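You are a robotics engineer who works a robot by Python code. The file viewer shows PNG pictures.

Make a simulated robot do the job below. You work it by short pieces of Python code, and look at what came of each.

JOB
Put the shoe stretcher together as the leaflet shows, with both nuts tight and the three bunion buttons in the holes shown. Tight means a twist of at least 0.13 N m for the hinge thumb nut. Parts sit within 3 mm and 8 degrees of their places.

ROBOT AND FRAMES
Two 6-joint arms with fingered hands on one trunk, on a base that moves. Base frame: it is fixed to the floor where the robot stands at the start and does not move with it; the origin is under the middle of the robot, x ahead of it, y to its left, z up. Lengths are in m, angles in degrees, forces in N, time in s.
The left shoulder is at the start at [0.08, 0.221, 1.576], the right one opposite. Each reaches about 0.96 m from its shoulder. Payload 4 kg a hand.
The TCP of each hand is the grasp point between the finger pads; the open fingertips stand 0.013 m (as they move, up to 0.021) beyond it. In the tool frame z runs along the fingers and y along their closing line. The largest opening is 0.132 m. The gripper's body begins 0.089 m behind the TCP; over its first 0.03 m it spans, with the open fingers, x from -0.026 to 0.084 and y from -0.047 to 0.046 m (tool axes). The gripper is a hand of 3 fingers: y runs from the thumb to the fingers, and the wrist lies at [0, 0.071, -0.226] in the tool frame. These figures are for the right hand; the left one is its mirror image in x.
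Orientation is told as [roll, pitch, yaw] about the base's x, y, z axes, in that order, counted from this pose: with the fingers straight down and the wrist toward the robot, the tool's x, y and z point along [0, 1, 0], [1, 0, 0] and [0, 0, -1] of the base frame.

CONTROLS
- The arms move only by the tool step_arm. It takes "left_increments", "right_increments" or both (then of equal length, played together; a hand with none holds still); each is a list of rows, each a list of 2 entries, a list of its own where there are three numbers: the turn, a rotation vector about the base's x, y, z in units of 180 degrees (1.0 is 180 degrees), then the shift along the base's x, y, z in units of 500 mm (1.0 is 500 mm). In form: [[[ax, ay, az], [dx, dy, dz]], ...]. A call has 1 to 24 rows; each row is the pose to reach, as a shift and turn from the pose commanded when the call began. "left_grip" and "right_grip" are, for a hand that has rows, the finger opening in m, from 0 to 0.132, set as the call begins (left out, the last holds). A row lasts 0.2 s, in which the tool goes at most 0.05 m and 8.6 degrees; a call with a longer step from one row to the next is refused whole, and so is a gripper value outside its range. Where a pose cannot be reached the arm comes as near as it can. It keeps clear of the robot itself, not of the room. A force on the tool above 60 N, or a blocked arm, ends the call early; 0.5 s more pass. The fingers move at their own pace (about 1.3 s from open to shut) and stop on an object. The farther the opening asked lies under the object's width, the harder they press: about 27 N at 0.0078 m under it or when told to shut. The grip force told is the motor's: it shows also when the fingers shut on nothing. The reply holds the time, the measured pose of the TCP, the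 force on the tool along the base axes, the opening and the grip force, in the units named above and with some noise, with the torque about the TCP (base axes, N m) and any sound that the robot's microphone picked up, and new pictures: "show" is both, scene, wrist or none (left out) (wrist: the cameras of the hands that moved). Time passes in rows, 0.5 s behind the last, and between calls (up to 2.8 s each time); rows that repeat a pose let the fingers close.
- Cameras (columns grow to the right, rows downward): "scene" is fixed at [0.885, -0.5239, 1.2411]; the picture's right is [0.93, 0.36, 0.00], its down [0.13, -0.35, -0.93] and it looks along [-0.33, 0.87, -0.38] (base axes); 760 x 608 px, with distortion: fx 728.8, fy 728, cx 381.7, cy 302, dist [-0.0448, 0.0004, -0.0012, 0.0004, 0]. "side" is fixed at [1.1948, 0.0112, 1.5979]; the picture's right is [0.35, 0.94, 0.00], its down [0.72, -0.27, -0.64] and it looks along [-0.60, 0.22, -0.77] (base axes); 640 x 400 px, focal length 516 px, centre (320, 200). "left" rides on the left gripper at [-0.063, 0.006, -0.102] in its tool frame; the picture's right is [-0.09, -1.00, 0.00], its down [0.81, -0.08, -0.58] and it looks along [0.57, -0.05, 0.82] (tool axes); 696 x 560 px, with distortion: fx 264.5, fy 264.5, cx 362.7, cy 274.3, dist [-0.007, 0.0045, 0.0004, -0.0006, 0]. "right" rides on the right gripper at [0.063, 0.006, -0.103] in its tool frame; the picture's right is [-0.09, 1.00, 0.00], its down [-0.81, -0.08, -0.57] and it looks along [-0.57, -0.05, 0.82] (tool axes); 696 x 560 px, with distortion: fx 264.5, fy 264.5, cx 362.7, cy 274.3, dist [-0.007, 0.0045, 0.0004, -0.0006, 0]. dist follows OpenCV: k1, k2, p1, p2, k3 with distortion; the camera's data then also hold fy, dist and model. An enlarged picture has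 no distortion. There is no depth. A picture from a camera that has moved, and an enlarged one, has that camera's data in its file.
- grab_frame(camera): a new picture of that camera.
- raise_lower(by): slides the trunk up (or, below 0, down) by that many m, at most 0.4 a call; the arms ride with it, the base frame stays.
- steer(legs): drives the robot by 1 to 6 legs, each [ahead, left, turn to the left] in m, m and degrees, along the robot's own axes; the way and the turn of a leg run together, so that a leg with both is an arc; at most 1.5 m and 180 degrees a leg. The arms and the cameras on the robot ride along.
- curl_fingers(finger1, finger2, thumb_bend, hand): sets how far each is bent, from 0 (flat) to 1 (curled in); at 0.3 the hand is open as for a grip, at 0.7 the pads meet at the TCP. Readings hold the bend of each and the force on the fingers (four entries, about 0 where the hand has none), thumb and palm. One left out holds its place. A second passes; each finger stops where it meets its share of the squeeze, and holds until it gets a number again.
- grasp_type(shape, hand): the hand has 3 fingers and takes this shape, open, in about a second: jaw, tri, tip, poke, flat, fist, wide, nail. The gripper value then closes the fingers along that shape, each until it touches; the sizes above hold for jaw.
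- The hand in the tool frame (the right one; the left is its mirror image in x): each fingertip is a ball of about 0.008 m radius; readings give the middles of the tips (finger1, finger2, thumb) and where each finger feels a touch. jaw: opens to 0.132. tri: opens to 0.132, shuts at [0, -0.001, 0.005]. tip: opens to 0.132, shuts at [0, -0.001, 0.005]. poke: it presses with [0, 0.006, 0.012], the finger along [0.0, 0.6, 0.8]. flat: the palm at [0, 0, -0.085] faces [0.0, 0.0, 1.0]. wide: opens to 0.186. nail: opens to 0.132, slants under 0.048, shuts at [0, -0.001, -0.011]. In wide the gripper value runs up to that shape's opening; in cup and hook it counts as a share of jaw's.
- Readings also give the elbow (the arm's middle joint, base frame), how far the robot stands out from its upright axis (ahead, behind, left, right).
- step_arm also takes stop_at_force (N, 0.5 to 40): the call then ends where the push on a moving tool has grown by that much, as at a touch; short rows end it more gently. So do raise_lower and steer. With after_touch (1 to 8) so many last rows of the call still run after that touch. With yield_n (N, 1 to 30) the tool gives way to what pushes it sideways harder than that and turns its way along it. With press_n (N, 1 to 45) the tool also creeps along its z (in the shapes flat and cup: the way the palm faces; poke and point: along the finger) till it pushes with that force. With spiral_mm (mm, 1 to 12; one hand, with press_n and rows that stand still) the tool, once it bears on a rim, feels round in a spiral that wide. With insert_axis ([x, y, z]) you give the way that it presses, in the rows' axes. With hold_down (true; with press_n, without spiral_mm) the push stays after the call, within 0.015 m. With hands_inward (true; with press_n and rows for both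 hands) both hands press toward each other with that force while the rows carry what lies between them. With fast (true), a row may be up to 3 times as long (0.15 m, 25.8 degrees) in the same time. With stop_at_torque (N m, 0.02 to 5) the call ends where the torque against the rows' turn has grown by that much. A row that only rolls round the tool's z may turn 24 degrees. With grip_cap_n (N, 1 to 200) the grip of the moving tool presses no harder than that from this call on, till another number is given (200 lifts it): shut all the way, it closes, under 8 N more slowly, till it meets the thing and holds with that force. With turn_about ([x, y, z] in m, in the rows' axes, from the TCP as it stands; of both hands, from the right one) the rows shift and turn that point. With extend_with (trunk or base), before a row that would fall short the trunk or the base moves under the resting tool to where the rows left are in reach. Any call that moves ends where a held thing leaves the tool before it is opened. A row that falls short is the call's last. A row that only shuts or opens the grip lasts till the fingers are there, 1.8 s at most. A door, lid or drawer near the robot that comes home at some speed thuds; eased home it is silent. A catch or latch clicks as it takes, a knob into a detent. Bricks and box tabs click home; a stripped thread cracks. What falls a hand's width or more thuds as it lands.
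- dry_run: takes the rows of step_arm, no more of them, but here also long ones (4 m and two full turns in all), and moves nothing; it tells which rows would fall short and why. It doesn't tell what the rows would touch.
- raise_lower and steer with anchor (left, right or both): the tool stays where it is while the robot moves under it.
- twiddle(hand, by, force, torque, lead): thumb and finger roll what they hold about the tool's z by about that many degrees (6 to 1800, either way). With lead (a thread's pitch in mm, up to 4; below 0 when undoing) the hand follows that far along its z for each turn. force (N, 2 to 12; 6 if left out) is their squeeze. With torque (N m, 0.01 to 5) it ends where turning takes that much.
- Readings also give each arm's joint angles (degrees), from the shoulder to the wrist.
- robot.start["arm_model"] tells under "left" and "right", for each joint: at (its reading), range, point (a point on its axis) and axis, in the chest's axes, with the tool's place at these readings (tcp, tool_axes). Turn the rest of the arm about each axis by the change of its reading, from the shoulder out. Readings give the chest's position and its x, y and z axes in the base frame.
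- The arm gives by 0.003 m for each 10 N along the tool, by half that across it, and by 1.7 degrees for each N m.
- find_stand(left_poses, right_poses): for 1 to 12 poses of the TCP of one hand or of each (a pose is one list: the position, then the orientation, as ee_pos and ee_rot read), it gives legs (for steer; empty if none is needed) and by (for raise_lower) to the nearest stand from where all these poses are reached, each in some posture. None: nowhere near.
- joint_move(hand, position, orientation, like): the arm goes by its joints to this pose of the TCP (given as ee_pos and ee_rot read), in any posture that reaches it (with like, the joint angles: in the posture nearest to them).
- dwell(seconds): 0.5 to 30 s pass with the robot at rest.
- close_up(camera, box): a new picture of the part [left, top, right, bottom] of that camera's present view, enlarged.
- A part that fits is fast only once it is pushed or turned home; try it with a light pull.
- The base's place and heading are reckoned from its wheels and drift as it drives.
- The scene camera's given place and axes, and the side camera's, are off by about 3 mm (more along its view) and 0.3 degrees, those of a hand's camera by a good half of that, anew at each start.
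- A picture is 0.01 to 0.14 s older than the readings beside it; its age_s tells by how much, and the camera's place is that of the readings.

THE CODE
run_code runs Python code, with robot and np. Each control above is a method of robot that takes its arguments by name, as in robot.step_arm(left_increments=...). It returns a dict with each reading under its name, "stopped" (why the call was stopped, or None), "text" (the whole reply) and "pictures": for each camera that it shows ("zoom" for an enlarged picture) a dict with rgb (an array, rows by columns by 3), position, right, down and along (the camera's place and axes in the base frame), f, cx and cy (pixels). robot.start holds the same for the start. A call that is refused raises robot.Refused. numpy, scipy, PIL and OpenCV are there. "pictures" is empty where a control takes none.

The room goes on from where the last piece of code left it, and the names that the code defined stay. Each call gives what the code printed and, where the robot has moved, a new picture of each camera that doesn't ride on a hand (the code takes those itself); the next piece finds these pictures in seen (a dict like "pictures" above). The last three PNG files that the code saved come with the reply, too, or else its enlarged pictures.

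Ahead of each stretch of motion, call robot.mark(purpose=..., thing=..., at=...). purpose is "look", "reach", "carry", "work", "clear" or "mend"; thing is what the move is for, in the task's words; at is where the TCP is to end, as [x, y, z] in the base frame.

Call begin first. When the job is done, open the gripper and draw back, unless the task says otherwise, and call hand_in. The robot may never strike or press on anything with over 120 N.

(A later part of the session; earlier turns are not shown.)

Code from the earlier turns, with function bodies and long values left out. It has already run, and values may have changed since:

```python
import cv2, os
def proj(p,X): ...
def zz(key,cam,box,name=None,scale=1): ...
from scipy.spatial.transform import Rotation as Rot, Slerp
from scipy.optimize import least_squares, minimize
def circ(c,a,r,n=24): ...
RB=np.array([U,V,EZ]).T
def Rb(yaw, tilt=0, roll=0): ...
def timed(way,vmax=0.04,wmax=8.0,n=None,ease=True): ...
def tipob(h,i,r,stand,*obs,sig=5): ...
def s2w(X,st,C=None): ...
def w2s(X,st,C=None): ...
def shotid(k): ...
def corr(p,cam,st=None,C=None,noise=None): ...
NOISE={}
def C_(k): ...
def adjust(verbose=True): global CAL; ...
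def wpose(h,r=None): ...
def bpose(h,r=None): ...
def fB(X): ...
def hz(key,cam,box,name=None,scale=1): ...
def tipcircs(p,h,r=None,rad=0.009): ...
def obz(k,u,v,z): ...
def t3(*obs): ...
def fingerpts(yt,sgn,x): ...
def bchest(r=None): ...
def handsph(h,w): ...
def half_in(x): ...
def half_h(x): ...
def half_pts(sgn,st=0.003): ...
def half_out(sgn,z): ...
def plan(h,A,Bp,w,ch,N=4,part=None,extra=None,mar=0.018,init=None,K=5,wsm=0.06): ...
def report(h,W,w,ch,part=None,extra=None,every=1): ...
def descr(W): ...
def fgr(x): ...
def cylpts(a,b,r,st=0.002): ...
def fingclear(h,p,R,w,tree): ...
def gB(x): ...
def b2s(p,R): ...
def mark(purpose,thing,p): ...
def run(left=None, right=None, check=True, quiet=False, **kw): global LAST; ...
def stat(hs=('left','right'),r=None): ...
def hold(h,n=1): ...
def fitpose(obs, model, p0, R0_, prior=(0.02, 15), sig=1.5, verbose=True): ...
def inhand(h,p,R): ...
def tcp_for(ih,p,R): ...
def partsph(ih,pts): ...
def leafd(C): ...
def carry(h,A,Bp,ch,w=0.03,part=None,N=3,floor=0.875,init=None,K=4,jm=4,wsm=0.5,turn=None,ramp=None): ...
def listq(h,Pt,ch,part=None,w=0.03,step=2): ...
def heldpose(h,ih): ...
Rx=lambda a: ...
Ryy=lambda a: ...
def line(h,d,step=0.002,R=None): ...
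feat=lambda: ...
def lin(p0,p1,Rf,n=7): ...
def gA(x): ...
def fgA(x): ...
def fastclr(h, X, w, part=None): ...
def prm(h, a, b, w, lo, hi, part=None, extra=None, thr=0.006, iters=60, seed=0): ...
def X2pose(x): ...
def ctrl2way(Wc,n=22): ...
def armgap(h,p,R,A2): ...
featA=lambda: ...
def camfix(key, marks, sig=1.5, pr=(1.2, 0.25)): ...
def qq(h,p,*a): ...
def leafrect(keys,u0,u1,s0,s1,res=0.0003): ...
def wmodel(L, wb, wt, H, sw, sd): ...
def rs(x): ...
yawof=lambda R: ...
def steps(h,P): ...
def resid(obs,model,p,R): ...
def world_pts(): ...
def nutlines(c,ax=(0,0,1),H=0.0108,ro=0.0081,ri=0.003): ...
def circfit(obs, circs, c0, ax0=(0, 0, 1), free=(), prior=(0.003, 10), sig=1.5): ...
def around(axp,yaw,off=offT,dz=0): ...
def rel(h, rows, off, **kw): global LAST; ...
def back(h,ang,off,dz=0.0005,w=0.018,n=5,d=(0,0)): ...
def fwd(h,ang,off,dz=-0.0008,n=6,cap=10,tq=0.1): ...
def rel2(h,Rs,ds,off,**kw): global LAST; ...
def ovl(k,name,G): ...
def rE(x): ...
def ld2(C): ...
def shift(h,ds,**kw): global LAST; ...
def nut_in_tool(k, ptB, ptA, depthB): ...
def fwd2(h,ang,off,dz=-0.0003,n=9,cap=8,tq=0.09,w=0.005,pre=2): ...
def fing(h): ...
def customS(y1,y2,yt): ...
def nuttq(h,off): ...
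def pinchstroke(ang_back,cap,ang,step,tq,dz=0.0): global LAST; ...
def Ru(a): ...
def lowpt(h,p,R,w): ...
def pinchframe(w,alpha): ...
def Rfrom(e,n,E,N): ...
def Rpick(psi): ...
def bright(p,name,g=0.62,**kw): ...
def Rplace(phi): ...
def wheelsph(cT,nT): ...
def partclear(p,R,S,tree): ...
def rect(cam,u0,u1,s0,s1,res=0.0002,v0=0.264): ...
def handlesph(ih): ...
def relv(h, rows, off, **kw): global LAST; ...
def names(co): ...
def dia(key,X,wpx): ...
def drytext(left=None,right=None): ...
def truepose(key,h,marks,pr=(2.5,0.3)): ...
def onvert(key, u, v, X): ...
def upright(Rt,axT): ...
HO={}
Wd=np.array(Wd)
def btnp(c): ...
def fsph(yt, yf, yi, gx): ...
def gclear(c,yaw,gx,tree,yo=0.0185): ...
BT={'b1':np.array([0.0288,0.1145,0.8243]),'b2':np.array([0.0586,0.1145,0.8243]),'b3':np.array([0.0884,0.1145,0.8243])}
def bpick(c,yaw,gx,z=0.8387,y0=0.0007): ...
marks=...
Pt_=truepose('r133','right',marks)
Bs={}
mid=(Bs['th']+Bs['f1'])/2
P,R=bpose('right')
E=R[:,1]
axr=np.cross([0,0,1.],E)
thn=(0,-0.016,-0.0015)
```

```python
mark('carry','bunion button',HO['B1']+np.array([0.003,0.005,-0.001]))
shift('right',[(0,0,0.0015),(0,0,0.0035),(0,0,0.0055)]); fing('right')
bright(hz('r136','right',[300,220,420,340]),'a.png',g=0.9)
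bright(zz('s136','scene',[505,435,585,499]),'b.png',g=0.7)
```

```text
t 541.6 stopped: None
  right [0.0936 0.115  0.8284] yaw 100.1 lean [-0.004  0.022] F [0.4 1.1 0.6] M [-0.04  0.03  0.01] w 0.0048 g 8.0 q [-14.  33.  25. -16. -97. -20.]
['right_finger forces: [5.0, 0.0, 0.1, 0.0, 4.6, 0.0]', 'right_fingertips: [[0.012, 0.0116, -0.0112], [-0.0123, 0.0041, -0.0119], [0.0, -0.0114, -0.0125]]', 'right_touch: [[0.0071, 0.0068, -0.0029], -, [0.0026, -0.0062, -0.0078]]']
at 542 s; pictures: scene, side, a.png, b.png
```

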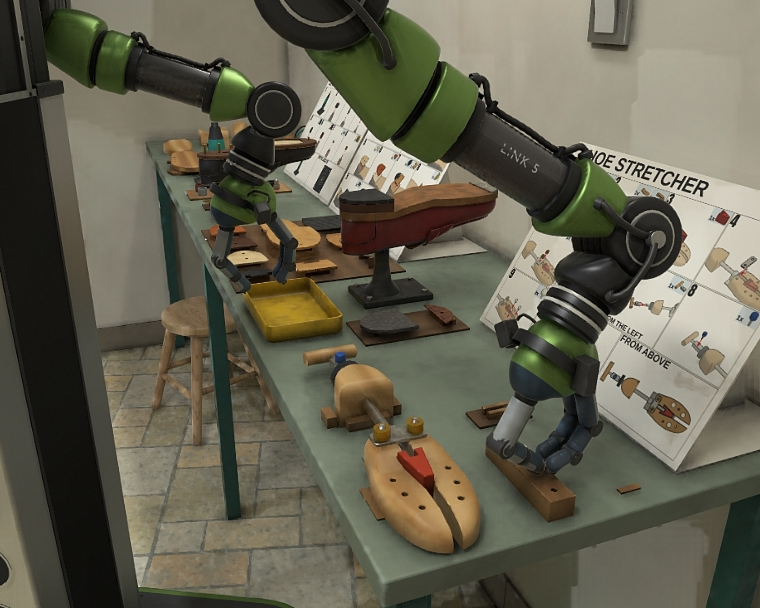

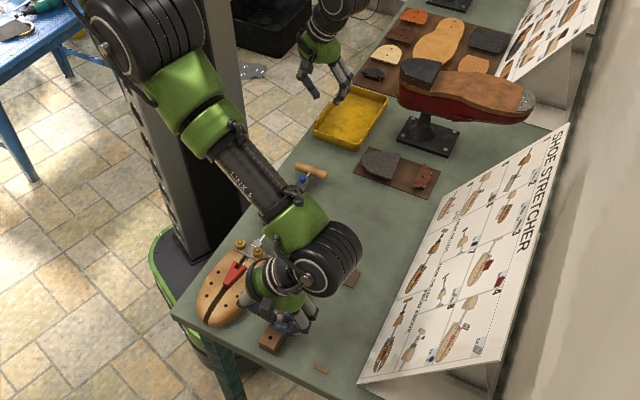

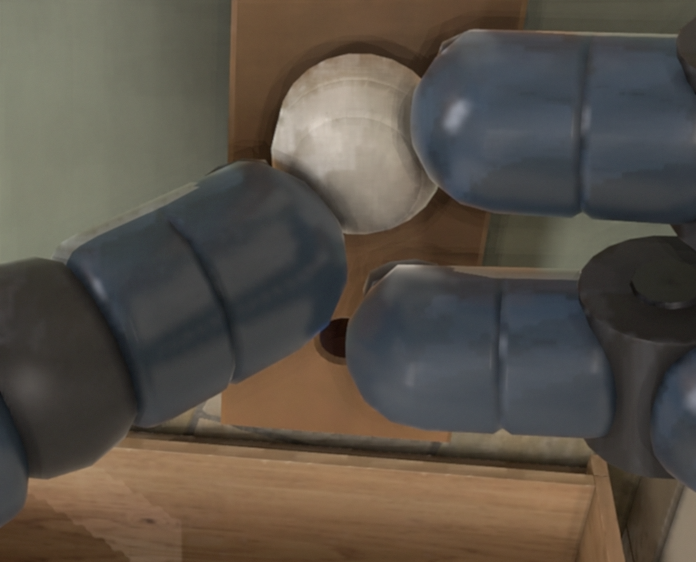

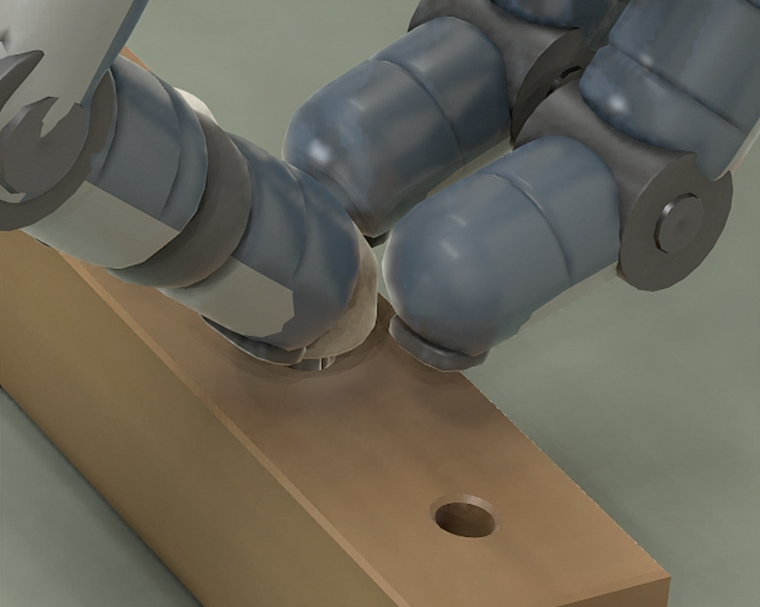

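```python
shift('right',[(0,0.0003,0.002),(0,0.0005,0.004)]); fing('right')
bright(hz('r137','right',[300,220,420,340]),'a.png',g=0.9)
bright(zz('s137','scene',[510,440,570,488]),'b.png',g=0.7)
```

```text
t 542.6 stopped: None
  right [0.0953 0.1155 0.8323] yaw 100.1 lean [-0.004  0.022] F [-0.6 -0.7  0.3] M [-0.02  0.02  0.  ] w 0.0042 g 7.6 q [-14.  33.  27. -16. -98. -20.]
['right_finger forces: [4.8, 0.1, 0.0, 0.1, 4.7, 0.1]', 'right_fingertips: [[0.012, 0.0116, -0.0112], [-0.0123, 0.0041, -0.0119], [0.0, -0.0114, -0.0125]]', 'right_touch: [[0.0073, 0.007, -0.0032], -, [0.0036, -0.0068, -0.0071]]']
at 543 s; pictures: scene, side, a.png, b.png
```

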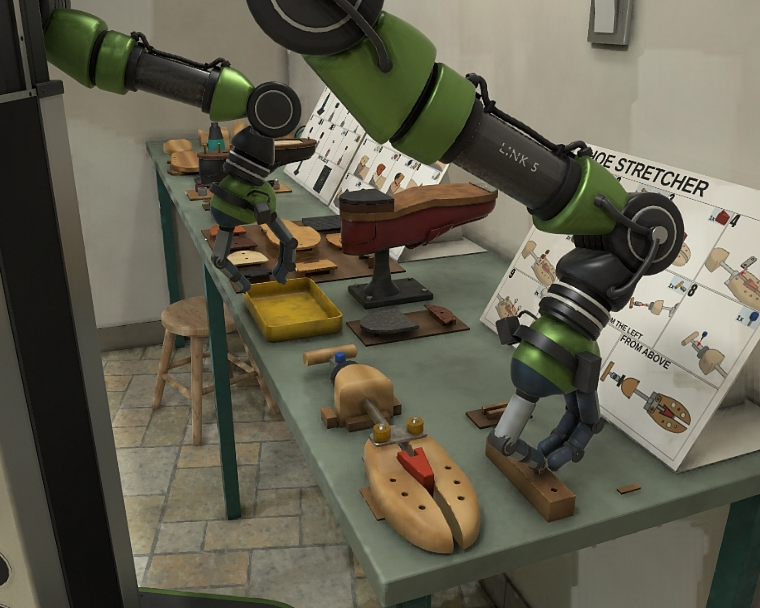

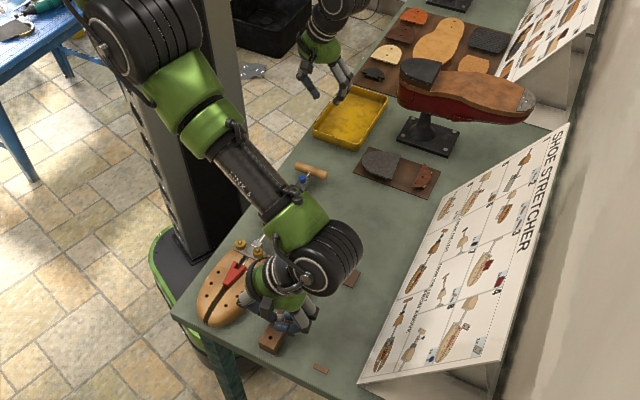

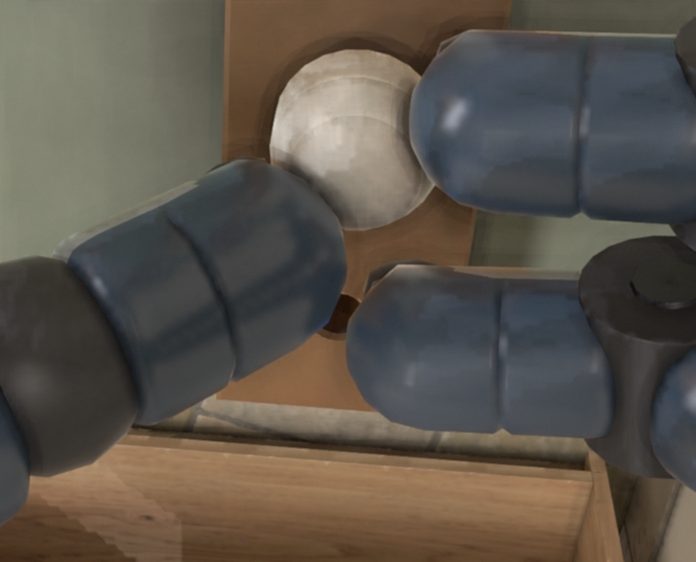

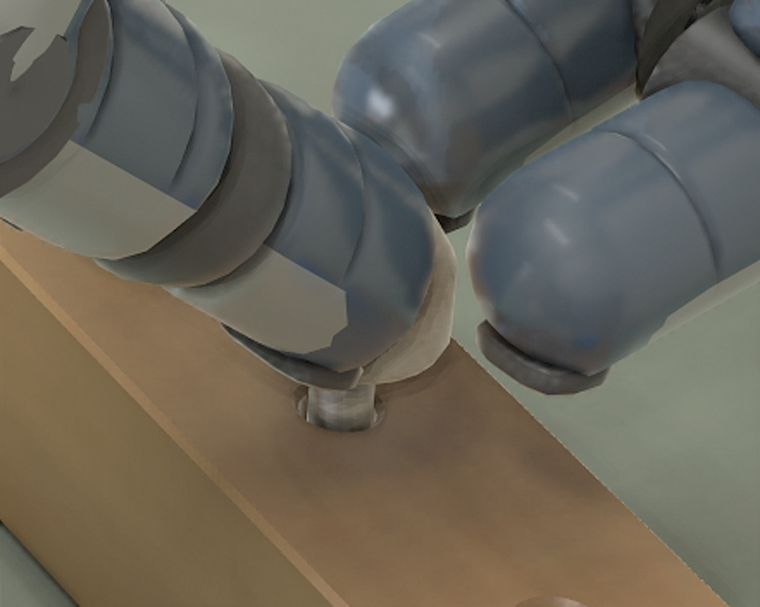

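```python
shift('right',[(0,0,0.002),(0,0,0.0045)]); fing('right')
bright(hz('r138','right',[300,220,420,340]),'a.png',g=0.9)
bright(zz('s138','scene',[510,440,570,488]),'b.png',g=0.7); bright(zz('d138','side',[262,302,298,332]),'c.png',g=0.7)
```

```text
t 543.5 stopped: None
  right [0.0947 0.1155 0.8363] yaw 100.0 lean [-0.006  0.025] F [-0.9 -0.7 -0.3] M [-0.    0.01  0.01] w 0.0041 g 7.6 q [ -14.   31.   31.  -16. -101.  -21.]
['right_finger forces: [5.1, 0.1, 0.0, 0.0, 5.4, 0.0]', 'right_fingertips: [[0.012, 0.0116, -0.0112], [-0.012, 0.0045, -0.0128], [0.0004, -0.0112, -0.012]]', 'right_touch: [[0.0068, 0.0063, -0.0047], -, [0.0029, -0.0062, -0.0068]]']
at 543 s; pictures: scene, side, a.png, b.png, c.png
```

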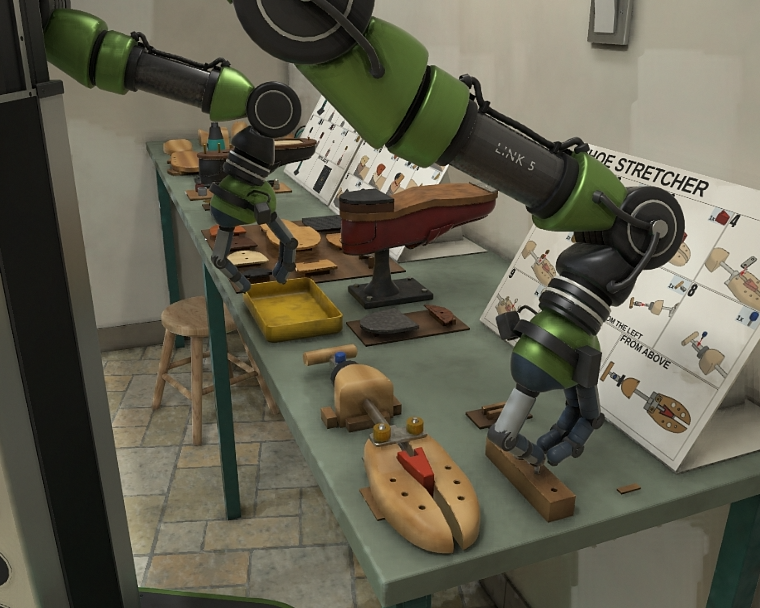

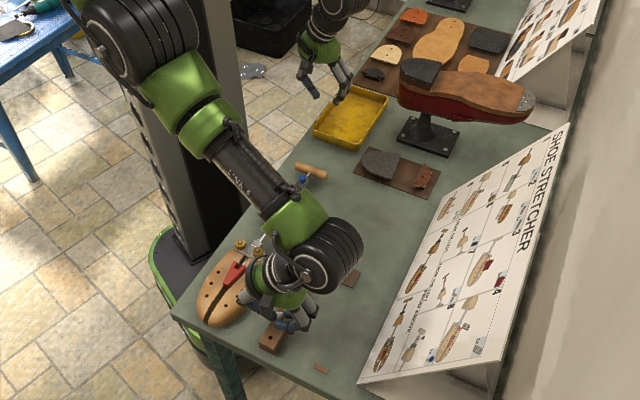

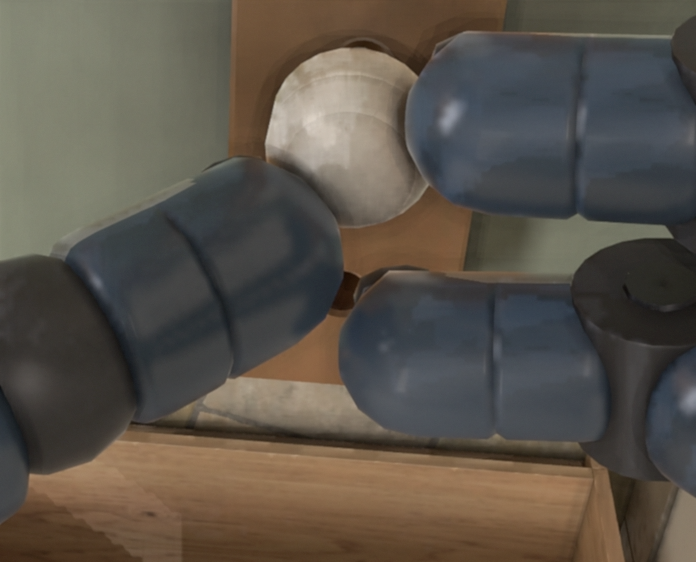

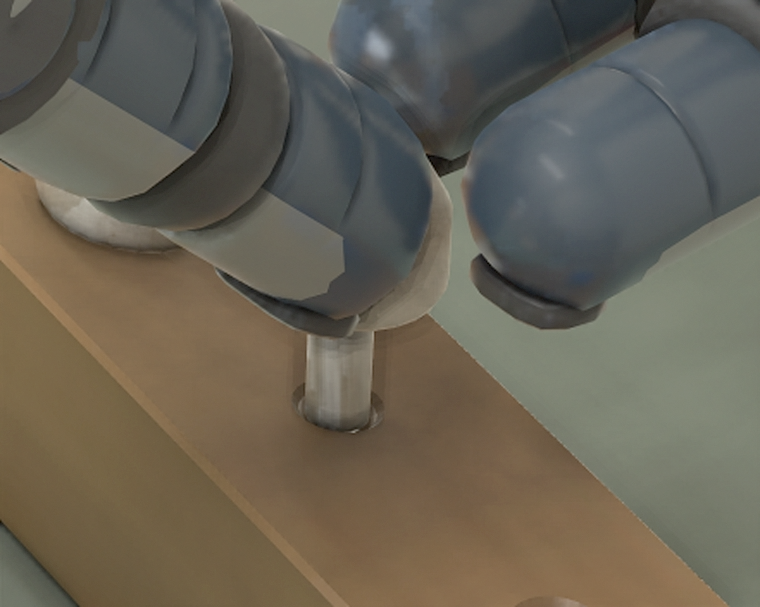

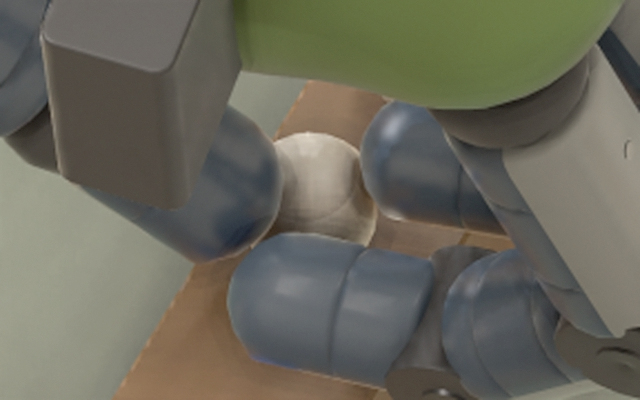

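```python
shift('right',[(0,0,0.002),(0,0,0.006)]); fing('right')
bright(hz('r139','right',[300,220,420,340]),'a.png',g=0.9)
bright(zz('s139','scene',[510,432,570,480]),'b.png',g=0.7); bright(zz('d139','side',[262,300,298,330]),'c.png',g=0.7)
```

```text
t 544.2 stopped: None
  right [0.0936 0.1151 0.8436] yaw 100.1 lean [-0.008  0.025] F [-0.8  0.5  0.1] M [-0.    0.01 -0.03] w 0.0041 g 8.5 q [ -14.   29.   35.  -16. -103.  -22.]
['right_finger forces: [5.2, 0.0, 0.0, 0.1, 5.5, 0.0]', 'right_fingertips: [[0.012, 0.0116, -0.0112], [-0.012, 0.0045, -0.0128], [0.0004, -0.0112, -0.012]]', 'right_touch: [[0.0077, 0.0065, -0.0041], -, [0.003, -0.0061, -0.007]]']
at 544 s; pictures: scene, side, a.png, b.png, c.png
```

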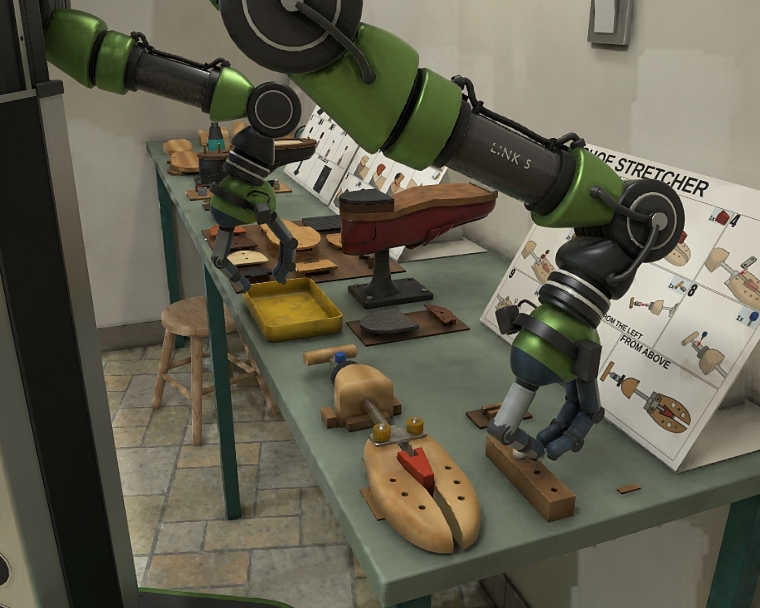

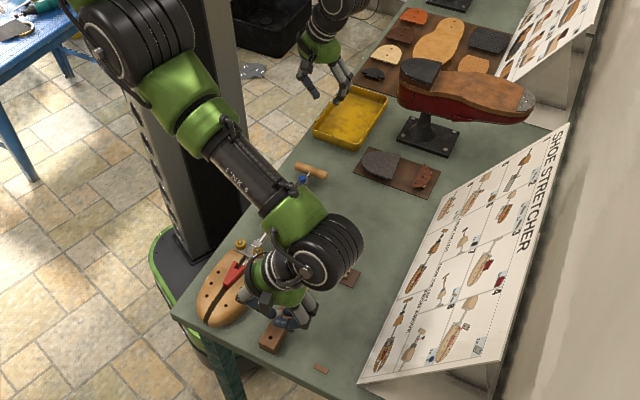

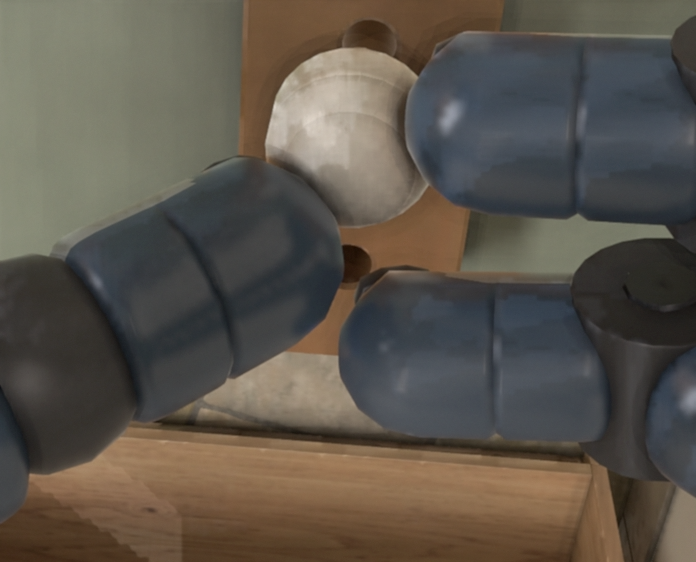

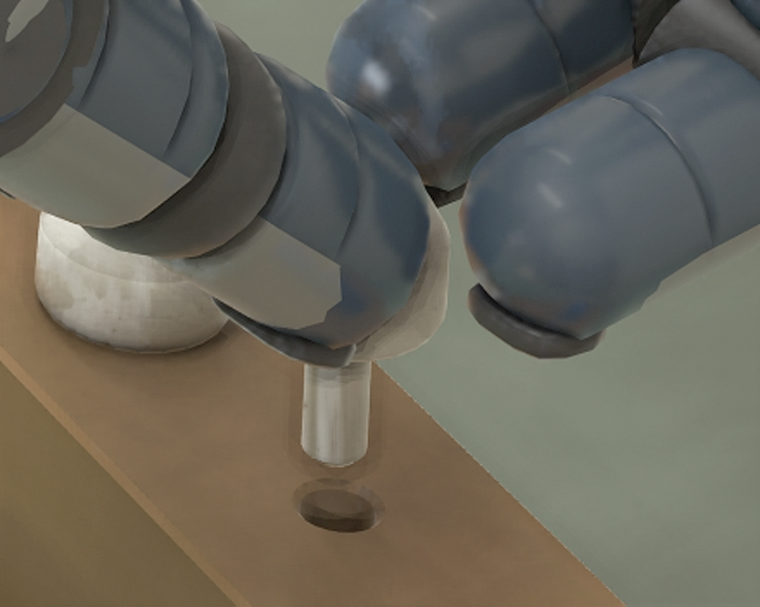

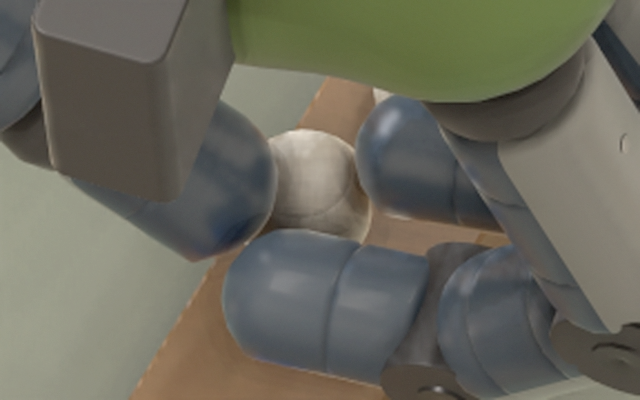

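```python
P,R=bpose('right'); ch=bchest()
hd_=t3(('r139',353,137),('d139',314,186)); print(hd_)
tp=onvert('s139',334,450,np.array([0.0884,0.1145,0.83])); print('tip',tp)
Ptrue=np.array([0.0945,0.1154,0.8430])
tipB=R.T@(tp-Ptrue); axB=R.T@np.array([0.056,0.02,-1]); axB/=np.linalg.norm(axB); print(tipB.round(4),axB.round(3))
def bplace(hole,yaw,h=0.005):
    Rq=upright(Rb(yaw),axB); return hole+[0,0,h]-Rq@tipB,Rq
pq,Rq=bplace(HO['B1'],150)
sl_=Slerp([0,1],Rot.from_matrix([R,Rq]))
way=[(P,R),(P+(pq-P)*0.15+[0,0,0.012],sl_(0.15).as_matrix()),(P+(pq-P)*0.55+[0,0,0.014],sl_(0.55).as_matrix()),(P+(pq-P)*0.92+[0,0,0.007],sl_(0.92).as_matrix()),(pq,Rq)]
Pt=timed(way,vmax=0.015,wmax=6.0); listq('right',Pt,ch,w=0.004,step=1); tx=drytext(right=Pt); print(tx,steps('right',Pt))
if tx=='OK':
    run(right=Pt+[Pt[-1]]); fing('right')
    bright(hz('r140','right',[300,200,420,340]),'a.png',g=0.9)
    bright(zz('s140','scene',[415,430,485,486]),'b.png',g=0.7); bright(zz('d140','side',[222,262,270,302]),'c.png',g=0.7)
```

```text
(array([0.0872, 0.1134, 0.8505]), [1.0, 1.0])
tip [0.0879 0.1138 0.8296]
[ 0.0068 -0.0001  0.0133] [-0.055  0.036  0.998]
0 [0.092 0.111 0.849] yaw 103 [-0.01  0.03] [ -15.   28.   38.  -17. -104.  -24.] low 0.835 clr 0.020
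1 [0.089 0.104 0.856] yaw 107 [-0.01  0.03] [ -15.   25.   45.  -20. -107.  -29.] low 0.842 clr 0.020
2 [0.085 0.095 0.858] yaw 113 [-0.    0.04] [ -16.   22.   50.  -23. -108.  -34.] low 0.844 clr 0.020
3 [0.081 0.086 0.86 ] yaw 119 [-0.    0.04] [ -17.   19.   55.  -26. -108.  -40.] low 0.845 clr 0.020
4 [0.078 0.077 0.861] yaw 125 [-0.    0.04] [ -18.   16.   59.  -28. -107.  -45.] low 0.846 clr 0.020
5 [0.074 0.069 0.861] yaw 131 [-0.    0.05] [ -19.   14.   63.  -31. -106.  -50.] low 0.846 clr 0.020
6 [0.07  0.06  0.859] yaw 137 [-0.    0.05] [ -20.   11.   66.  -33. -104.  -55.] low 0.845 clr 0.020
7 [0.066 0.051 0.857] yaw 143 [-0.    0.06] [ -21.    9.   69.  -35. -102.  -60.] low 0.842 clr 0.020
8 [0.063 0.043 0.854] yaw 147 [-0.    0.06] [ -22.    7.   70.  -36. -100.  -63.] low 0.839 clr 0.020
9 [0.062 0.039 0.849] yaw 150 [-0.    0.07] [-22.   6.  70. -37. -98. -65.] low 0.834 clr 0.020
OK [0.011 5.923]
t 546.7 stopped: None
  right [0.0632 0.0414 0.8483] yaw 150.1 lean [-0.005  0.068] F [-0.3 -0.2  0.2] M [ 0.01 -0.01 -0.01] w 0.0041 g 7.9 q [-22.   6.  71. -37. -98. -65.]
['right_finger forces: [5.0, 0.0, 0.1, 0.0, 5.4, 0.0]', 'right_fingertips: [[0.012, 0.0116, -0.0112], [-0.012, 0.0045, -0.0128], [0.0004, -0.0112, -0.012]]', 'right_touch: [[0.0075, 0.0061, -0.0038], -, [0.0033, -0.0068, -0.0072]]']
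at 547 s; pictures: scene, side, a.png, b.png, c.png
```

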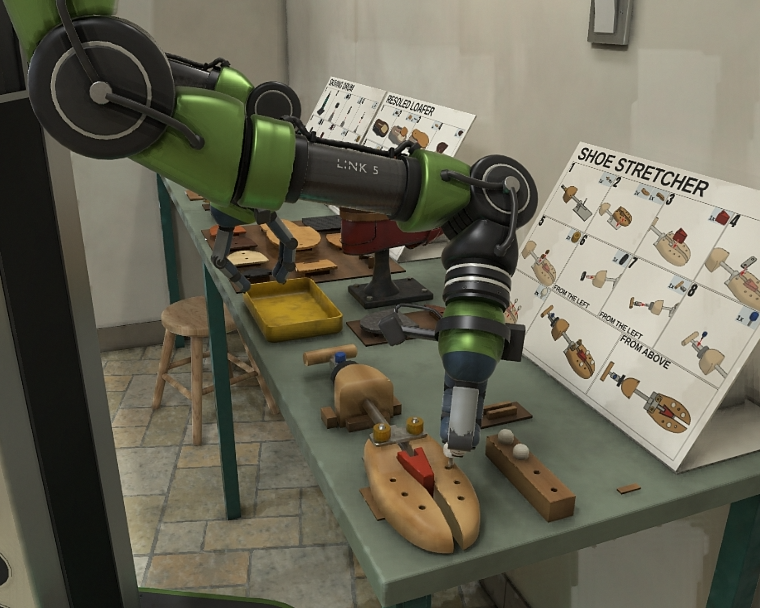

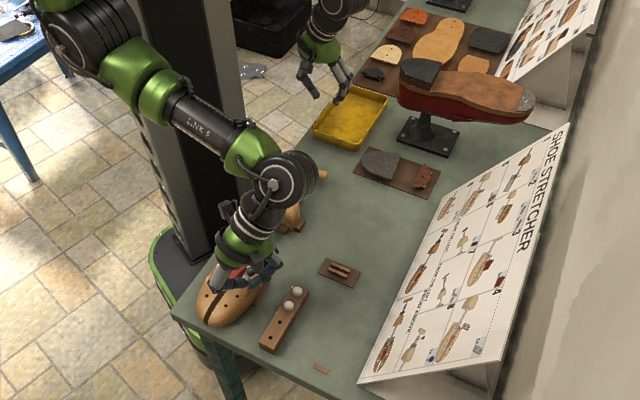

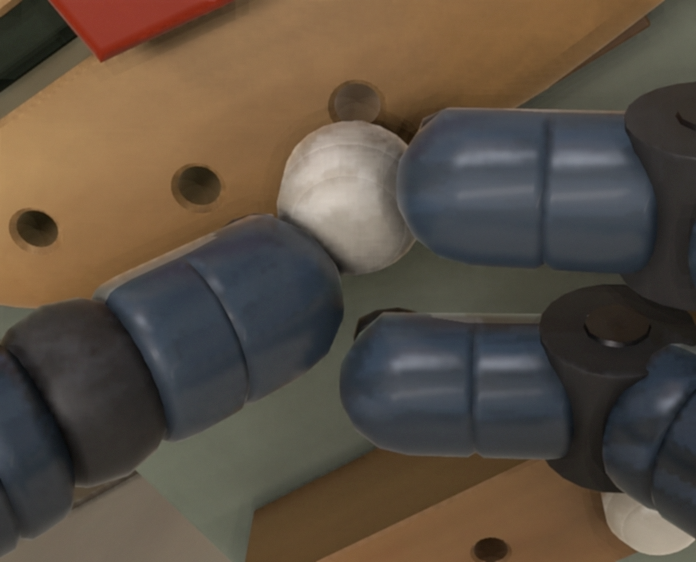

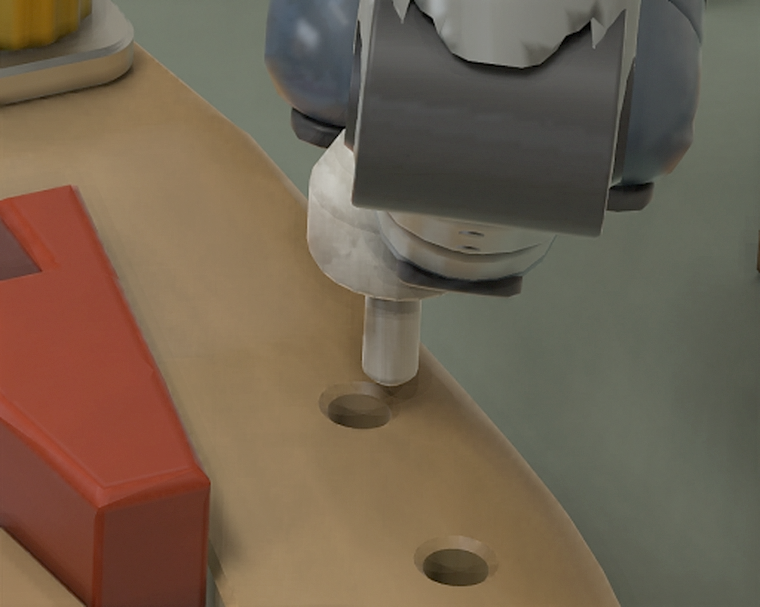

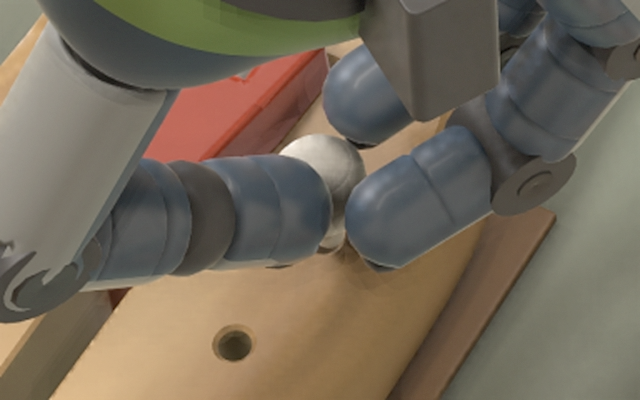

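```python
print(obz('s140',359,405,0.8313),obz('s140',456,559,0.8313),obz('d140',235,343,0.8313))
Pt_=truepose('r140','right',[(HO['B1'],356,102),(HO['B2'],197,185),(HO['B3'],35,229),(np.array([0.0884,0.1145,0.8243]),491,550)])
BM={'tip':(0,0,-0.0125),'stem':(0,0,-0.0055),'mid':(0,0,0.0052),'top':(0,0,0.012)}
def btnmodel():
    t=np.linspace(0,2*np.pi,48,endpoint=False)
    return np.array([[r*np.cos(a),r*np.sin(a),z] for r,z in((0.0078,0),(0.0082,0.0006),(0.0082,0.0065),(0.007,0.010),(0.0045,0.012)) for a in t]),np.array([[r*np.cos(a),r*np.sin(a),z] for r,z in((0.0025,0),(0.0025,-0.012),(0.002,-0.0125)) for a in t])
BH,BS=btnmodel()
def hullres(cam,Pw,px):
    q=proj(cam,Pw).astype(np.float32); h=cv2.convexHull(q)
    return [-cv2.pointPolygonTest(h,(float(u),float(v)),True) for u,v in px]
def bfit(obs,c0,ax0=(0,0,0),pa=3.0):
    # obs: (key,'head'|'stem',outline pixels); returns base centre and up axis
    cams={o[0]:C_(o[0]) for o in obs}; O_=fB(np.zeros(3))
    def un(x): return c0+x[:3]*1e-3,Rot.from_rotvec(np.radians([ax0[0]+x[3],ax0[1]+x[4],0])).as_matrix()
    def res(x):
        c,Rr=un(x); r=[]
        for k,n,px in obs: r+=list(np.array(hullres(cams[k],O_+(c+(BH if n=='head' else BS)@Rr.T)@RB.T,px))/1.5)
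        return np.r_[r,x[:3]/4,x[3:]/pa]
    def jac(x): return np.array([(res(x+e*0.1)-res(x-e*0.1))/0.2 for e in np.eye(5)]).T
    s=least_squares(res,np.zeros(5),jac=jac); c,Rr=un(s.x); J=jac(s.x)
    print('base',c.round(4),'up',Rr[:,2].round(3),'tip',(c-0.0125*Rr[:,2]).round(4),'sd',np.sqrt(np.diag(np.linalg.inv(J.T@J))).round(2),'res',np.abs(s.fun[:-5]).max().round(1))
    return c,Rr[:,2]
ob_=[('r140','head',[(278,200),(300,140),(350,121),(400,138),(360,273),(400,256)]),
     ('s140','head',[(306,235),(309,180),(325,152),(325,272),(380,298),(420,298)]),
     ('s140','stem',[(365,305),(362,365),(421,305),(418,365),(390,386)]),
     ('d140','head',[(318,133),(285,148),(352,145),(365,170)])]
cB,uB=bfit(ob_,HO['B1']+[0,0.002,0.0175])
print('tip - hole',(cB-0.0125*uB-HO['B1']).round(4))
```

```text
[0.0585 0.0327 0.8313] [0.0821 0.0304 0.8313] [0.0825 0.0302 0.8313]
shot [ 1.72  0.93  0.19  0.1  -0.04  0.09] res 0.5
true - read [-0.0009  0.0015  0.0002]
base [0.0599 0.0351 0.8477] up [-0.021  0.036  0.999] tip [0.0602 0.0347 0.8352] sd [0.1  0.07 0.09 0.47 0.68] res 3.9
tip - hole [0.0019 0.002  0.004 ]
at 547 s; pictures: none, as the robot has not moved
```

```python
def binsert(cB,uB,hole,Ptrue,depth=0.0125,f=3.0,k=0.8):
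    P,R=bpose('right'); tip=cB-0.0125*uB; off=R.T@(tip-Ptrue); h=tip[2]-hole[2]
    a=k*np.degrees([uB[1],-uB[0],0]); dd=np.r_[(hole-tip)[:2],0]
    zs=list(np.arange(h+0.001,h+depth-0.0005,0.002))+[h+depth]
    rows=[(a*0.6,dd*0.6+[0,0,-h*0.1]),(a,dd+[0,0,-h*0.35]),(a,dd+[0,0,-h*0.75])]+[(a,dd+[0,0,-z]) for z in zs]
    return relv('right',rows,off,stop_at_force=f)
binsert(cB,uB,HO['B1'],Pt_,depth=0.012); fing('right')
bright(hz('r141','right',[300,200,420,340]),'a.png',g=0.9)
bright(zz('s141','scene',[415,430,485,486]),'b.png',g=0.7); bright(zz('d141','side',[222,262,270,302]),'c.png',g=0.7)
```

```text
t 548.5 stopped: stopped in row 7 (right hand): the force on the tool changed by as much as was asked; the commanded pose now lies on the row's line, as far along as the tool got
  right [0.0604 0.037  0.8448] yaw 150.0 lean [0.011 0.04 ] F [ 1.1  0.6 -0.2] M [-0.04  0.02  0.02] w 0.0036 g 7.2 q [-22.   4.  72. -36. -96. -64.]
  > stopped in row 7 (right hand): the force on the tool changed by as much as was asked; the commanded pose now lies on the row's line, as far along as the tool got
['right_finger forces: [4.6, 0.0, 0.1, 0.1, 5.5, 0.0]', 'right_fingertips: [[0.0113, 0.0103, -0.012], [-0.012, 0.0045, -0.0128], [-0.0003, -0.0135, -0.0112]]', 'right_touch: [[0.0065, 0.0049, -0.0051], -, [0.0035, -0.0095, -0.0037]]']
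at 549 s; pictures: scene, side, a.png, b.png, c.png
```

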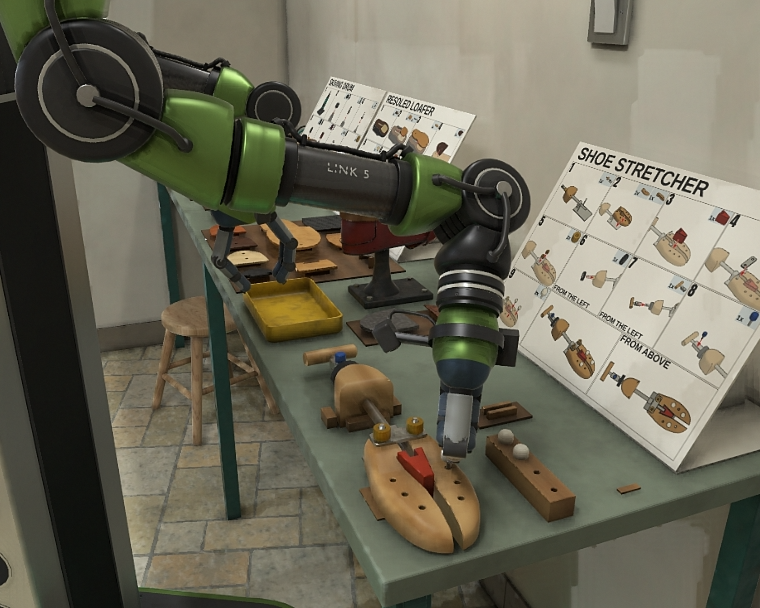

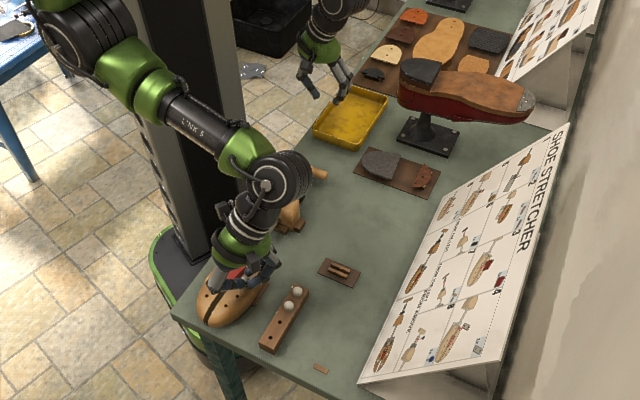

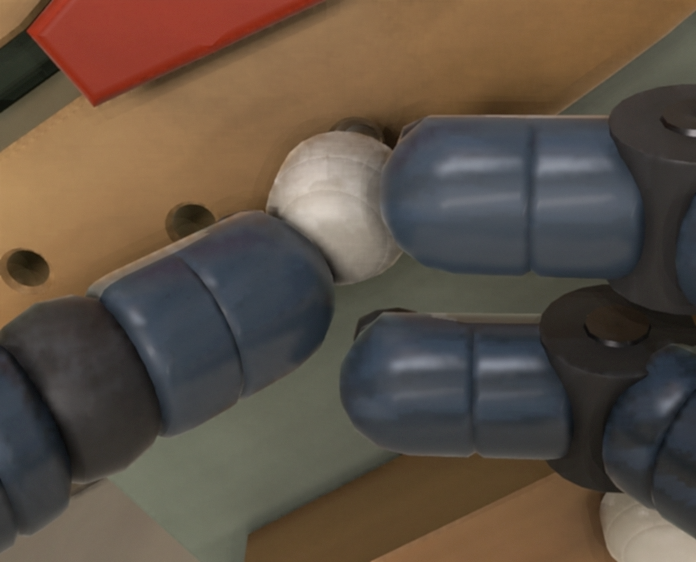

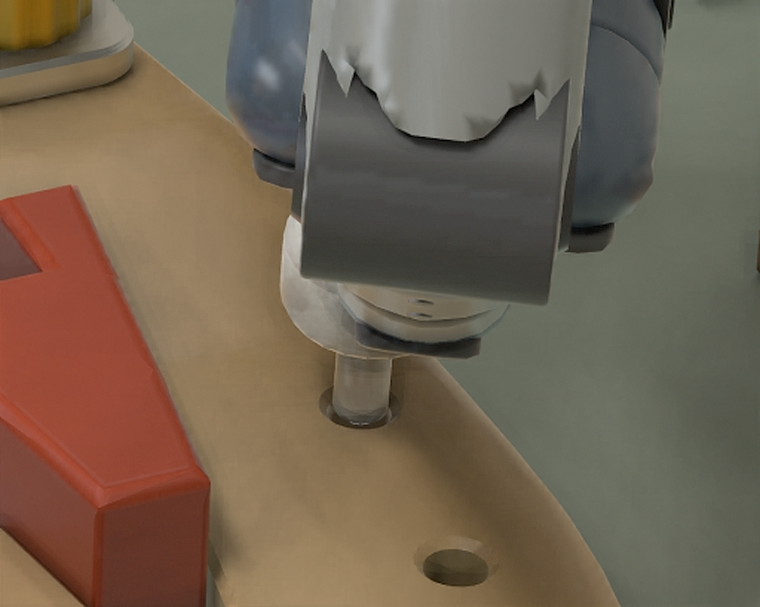

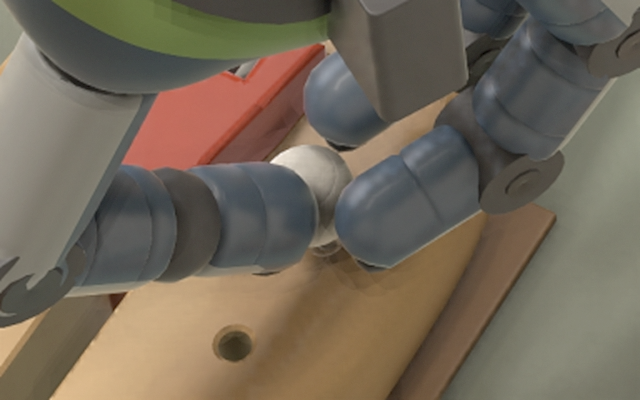

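```python
Pt_=truepose('r141','right',[(HO['B2'],190,222),(HO['B3'],25,269),(Wd[2],92,103),(Wd[3],27,33)])
ob_=[('r141','head',[(267,210),(290,152),(340,130),(385,143),(345,284),(390,268)]),
     ('s141','head',[(280,290),(283,240),(292,215),(300,330),(350,356),(390,357)]),
     ('s141','stem',[(336,360),(333,405),(392,362),(389,408)]),
     ('d141','head',[(310,144),(275,160),(343,158),(353,180)])]
cB,uB=bfit(ob_,HO['B1']+[0,0.000,0.012])
print('tip - hole',(cB-0.0125*uB-HO['B1']).round(4))
bright(hz('r141z','right',[345,215,385,250]),'a.png',g=0.7)
bright(zz('s141z','scene',[438,455,462,474]),'b.png',g=0.7); bright(zz('d141z','side',[238,278,256,292]),'c.png',g=0.7)
```

```text
shot [ 2.78 -0.09 -1.24 -0.24 -0.    0.37] res 3.4
true - read [-0.0025  0.0014  0.0012]
base [0.0595 0.0329 0.8426] up [0.058 0.023 0.998] tip [0.0588 0.0326 0.8301] sd [0.17 0.11 0.12 0.98 1.57] res 4.2
tip - hole [ 0.0005 -0.     -0.0012]
at 549 s; pictures: a.png, b.png, c.png
```

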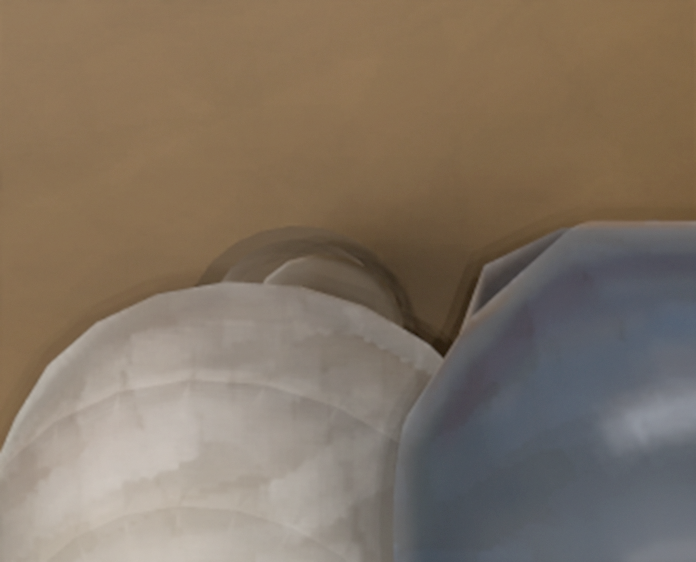

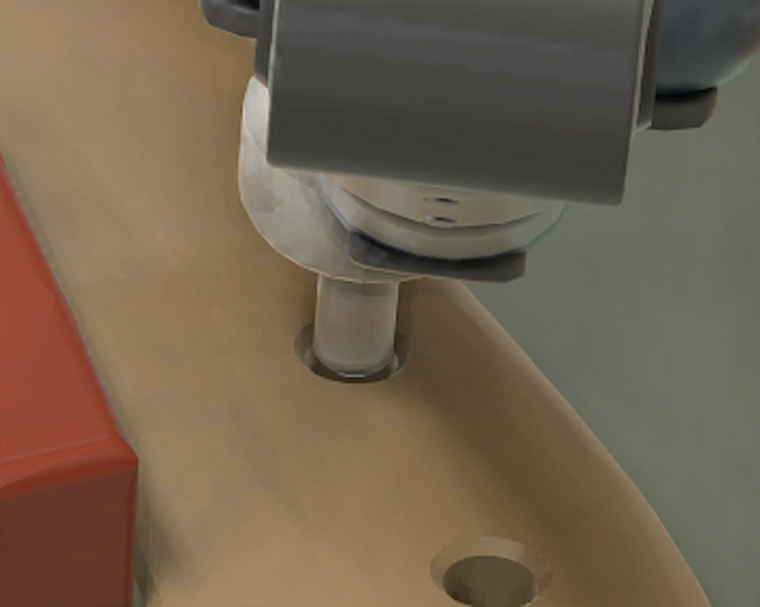

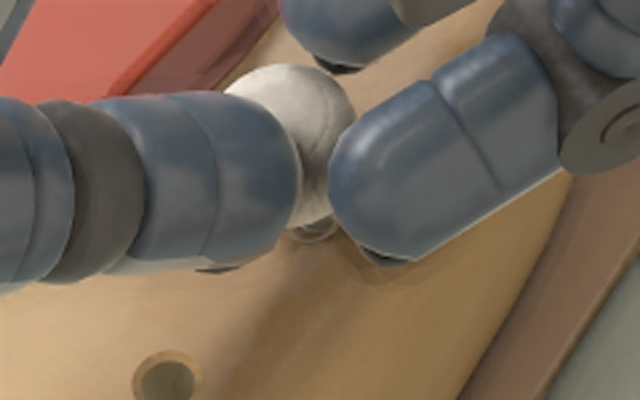

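```python
print(shotid('r141'),shotid('r141z'))
Pt_=truepose('r141','right',[(HO['B2'],190,222),(HO['B3'],25,269),(HO['B1'],356,138)],pr=(2.5,0.2))
NOISE[shotid('r141z')]=NOISE[shotid('r141')]
L=[circ(fB(HO['B1']),[0,0,1],0.0036)]
ob_=[('r141','head',[(267,210),(290,152),(340,130),(385,143),(345,284),(390,268)]),
     ('r141z','stem',[(265,283),(290,264),(325,257)]),
     ('s141z','head',[(239,180),(243,110),(262,235),(320,273),(360,281)]),
     ('s141z','stem',[(318,285),(314,350),(398,285),(395,355),(354,378)]),
     ('d141z','head',[(290,63),(228,90),(335,80),(356,120),(305,227)])]
cB,uB=bfit(ob_,HO['B1']+[0,0.000,0.012],pa=8)
print('tip - hole',(cB-0.0125*uB-HO['B1']).round(4))
def bl(c,u): return [circ(fB(c+u*z),RB@u,r) for r,z in((0.0082,0.0006),(0.0082,0.0065),(0.007,0.010),(0.0025,-0.012))]
bright(C_('r141z'),'a.png',g=0.7,lines=L+bl(cB,uB)); bright(C_('s141z'),'b.png',g=0.7,lines=L+bl(cB,uB)); bright(C_('d141z'),'c.png',g=0.7,lines=L+bl(cB,uB))
```

```text
(np.float64(0.6788), np.float64(0.0515), np.float64(0.9493)) (np.float64(0.6788), np.float64(0.0515), np.float64(0.9493))
shot [2.19 0.34 1.02 0.   0.02 0.06] res 1.4
true - read [-0.0013  0.002  -0.0007]
base [0.0595 0.033  0.843 ] up [ 0.136 -0.049  0.989] tip [0.0578 0.0336 0.8306] sd [0.05 0.04 0.06 0.19 0.3 ] res 5.2
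tip - hole [-0.0005  0.001  -0.0006]
at 549 s; pictures: a.png, b.png, c.png
```

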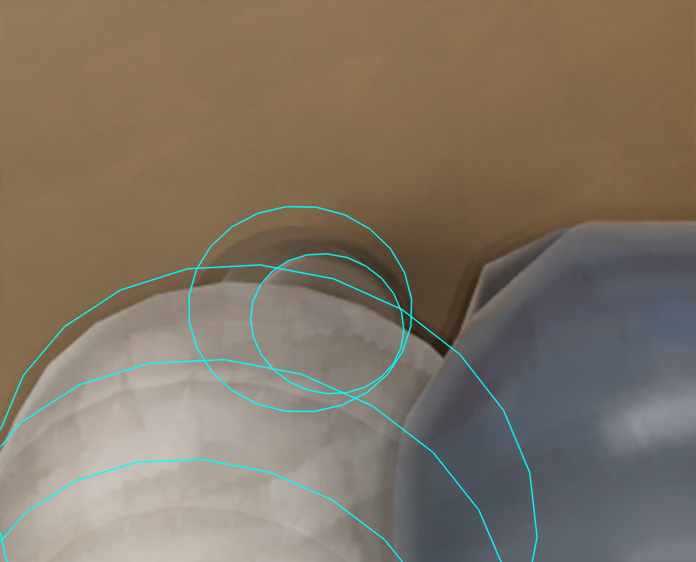

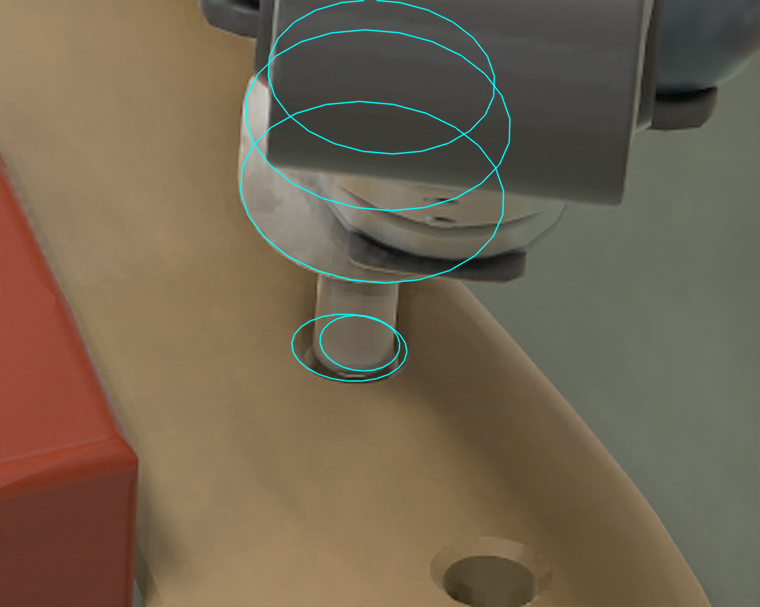

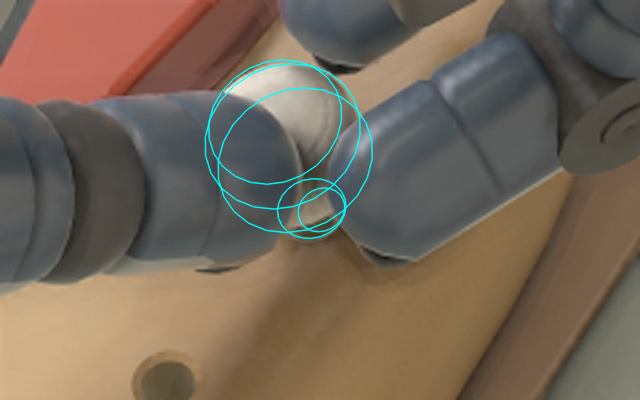

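```python
P,R=bpose('right'); tip=cB-0.0125*uB; off=R.T@(tip-Pt_)
a=0.85*np.degrees([uB[1],-uB[0],0]); dd=np.array([0.0006,-0.0008,0])
rows=[(a*0.35,dd*0.35+[0,0,0.0008]),(a*0.75,dd*0.75+[0,0,0.001]),(a,dd+[0,0,0.0008])]+[(a,dd+[0,0,-z]) for z in(0.0005,0.002,0.004,0.006,0.008,0.010,0.0118)]
relv('right',rows,off,stop_at_force=3.0); fing('right')
bright(hz('r142','right',[300,200,420,340]),'a.png',g=0.9)
bright(zz('s142','scene',[415,430,485,486]),'b.png',g=0.7); bright(zz('d142','side',[222,262,270,302]),'c.png',g=0.7)
```

```text
t 550.1 stopped: stopped in row 6 (right hand): the held thing left the tool; the commanded pose is now the measured one
  right [0.0576 0.0381 0.8442] yaw 150.0 lean [-0.1    0.084] F [ 0.  -0.1 -0.3] M [-0.01 -0.01 -0.01] w 0.0003 g 7.9 q [ -26.    6.   68.  -41. -100.  -60.]
  > stopped in row 6 (right hand): the held thing left the tool; the commanded pose is now the measured one
['right_finger forces: [0.1, 0.0, 0.0, 0.0, 0.0, 0.1]', 'right_fingertips: [[0.0121, 0.0054, -0.0106], [-0.0117, 0.0041, -0.0097], [-0.0003, -0.0073, -0.0118]]']
at 551 s; pictures: scene, side, a.png, b.png, c.png
```

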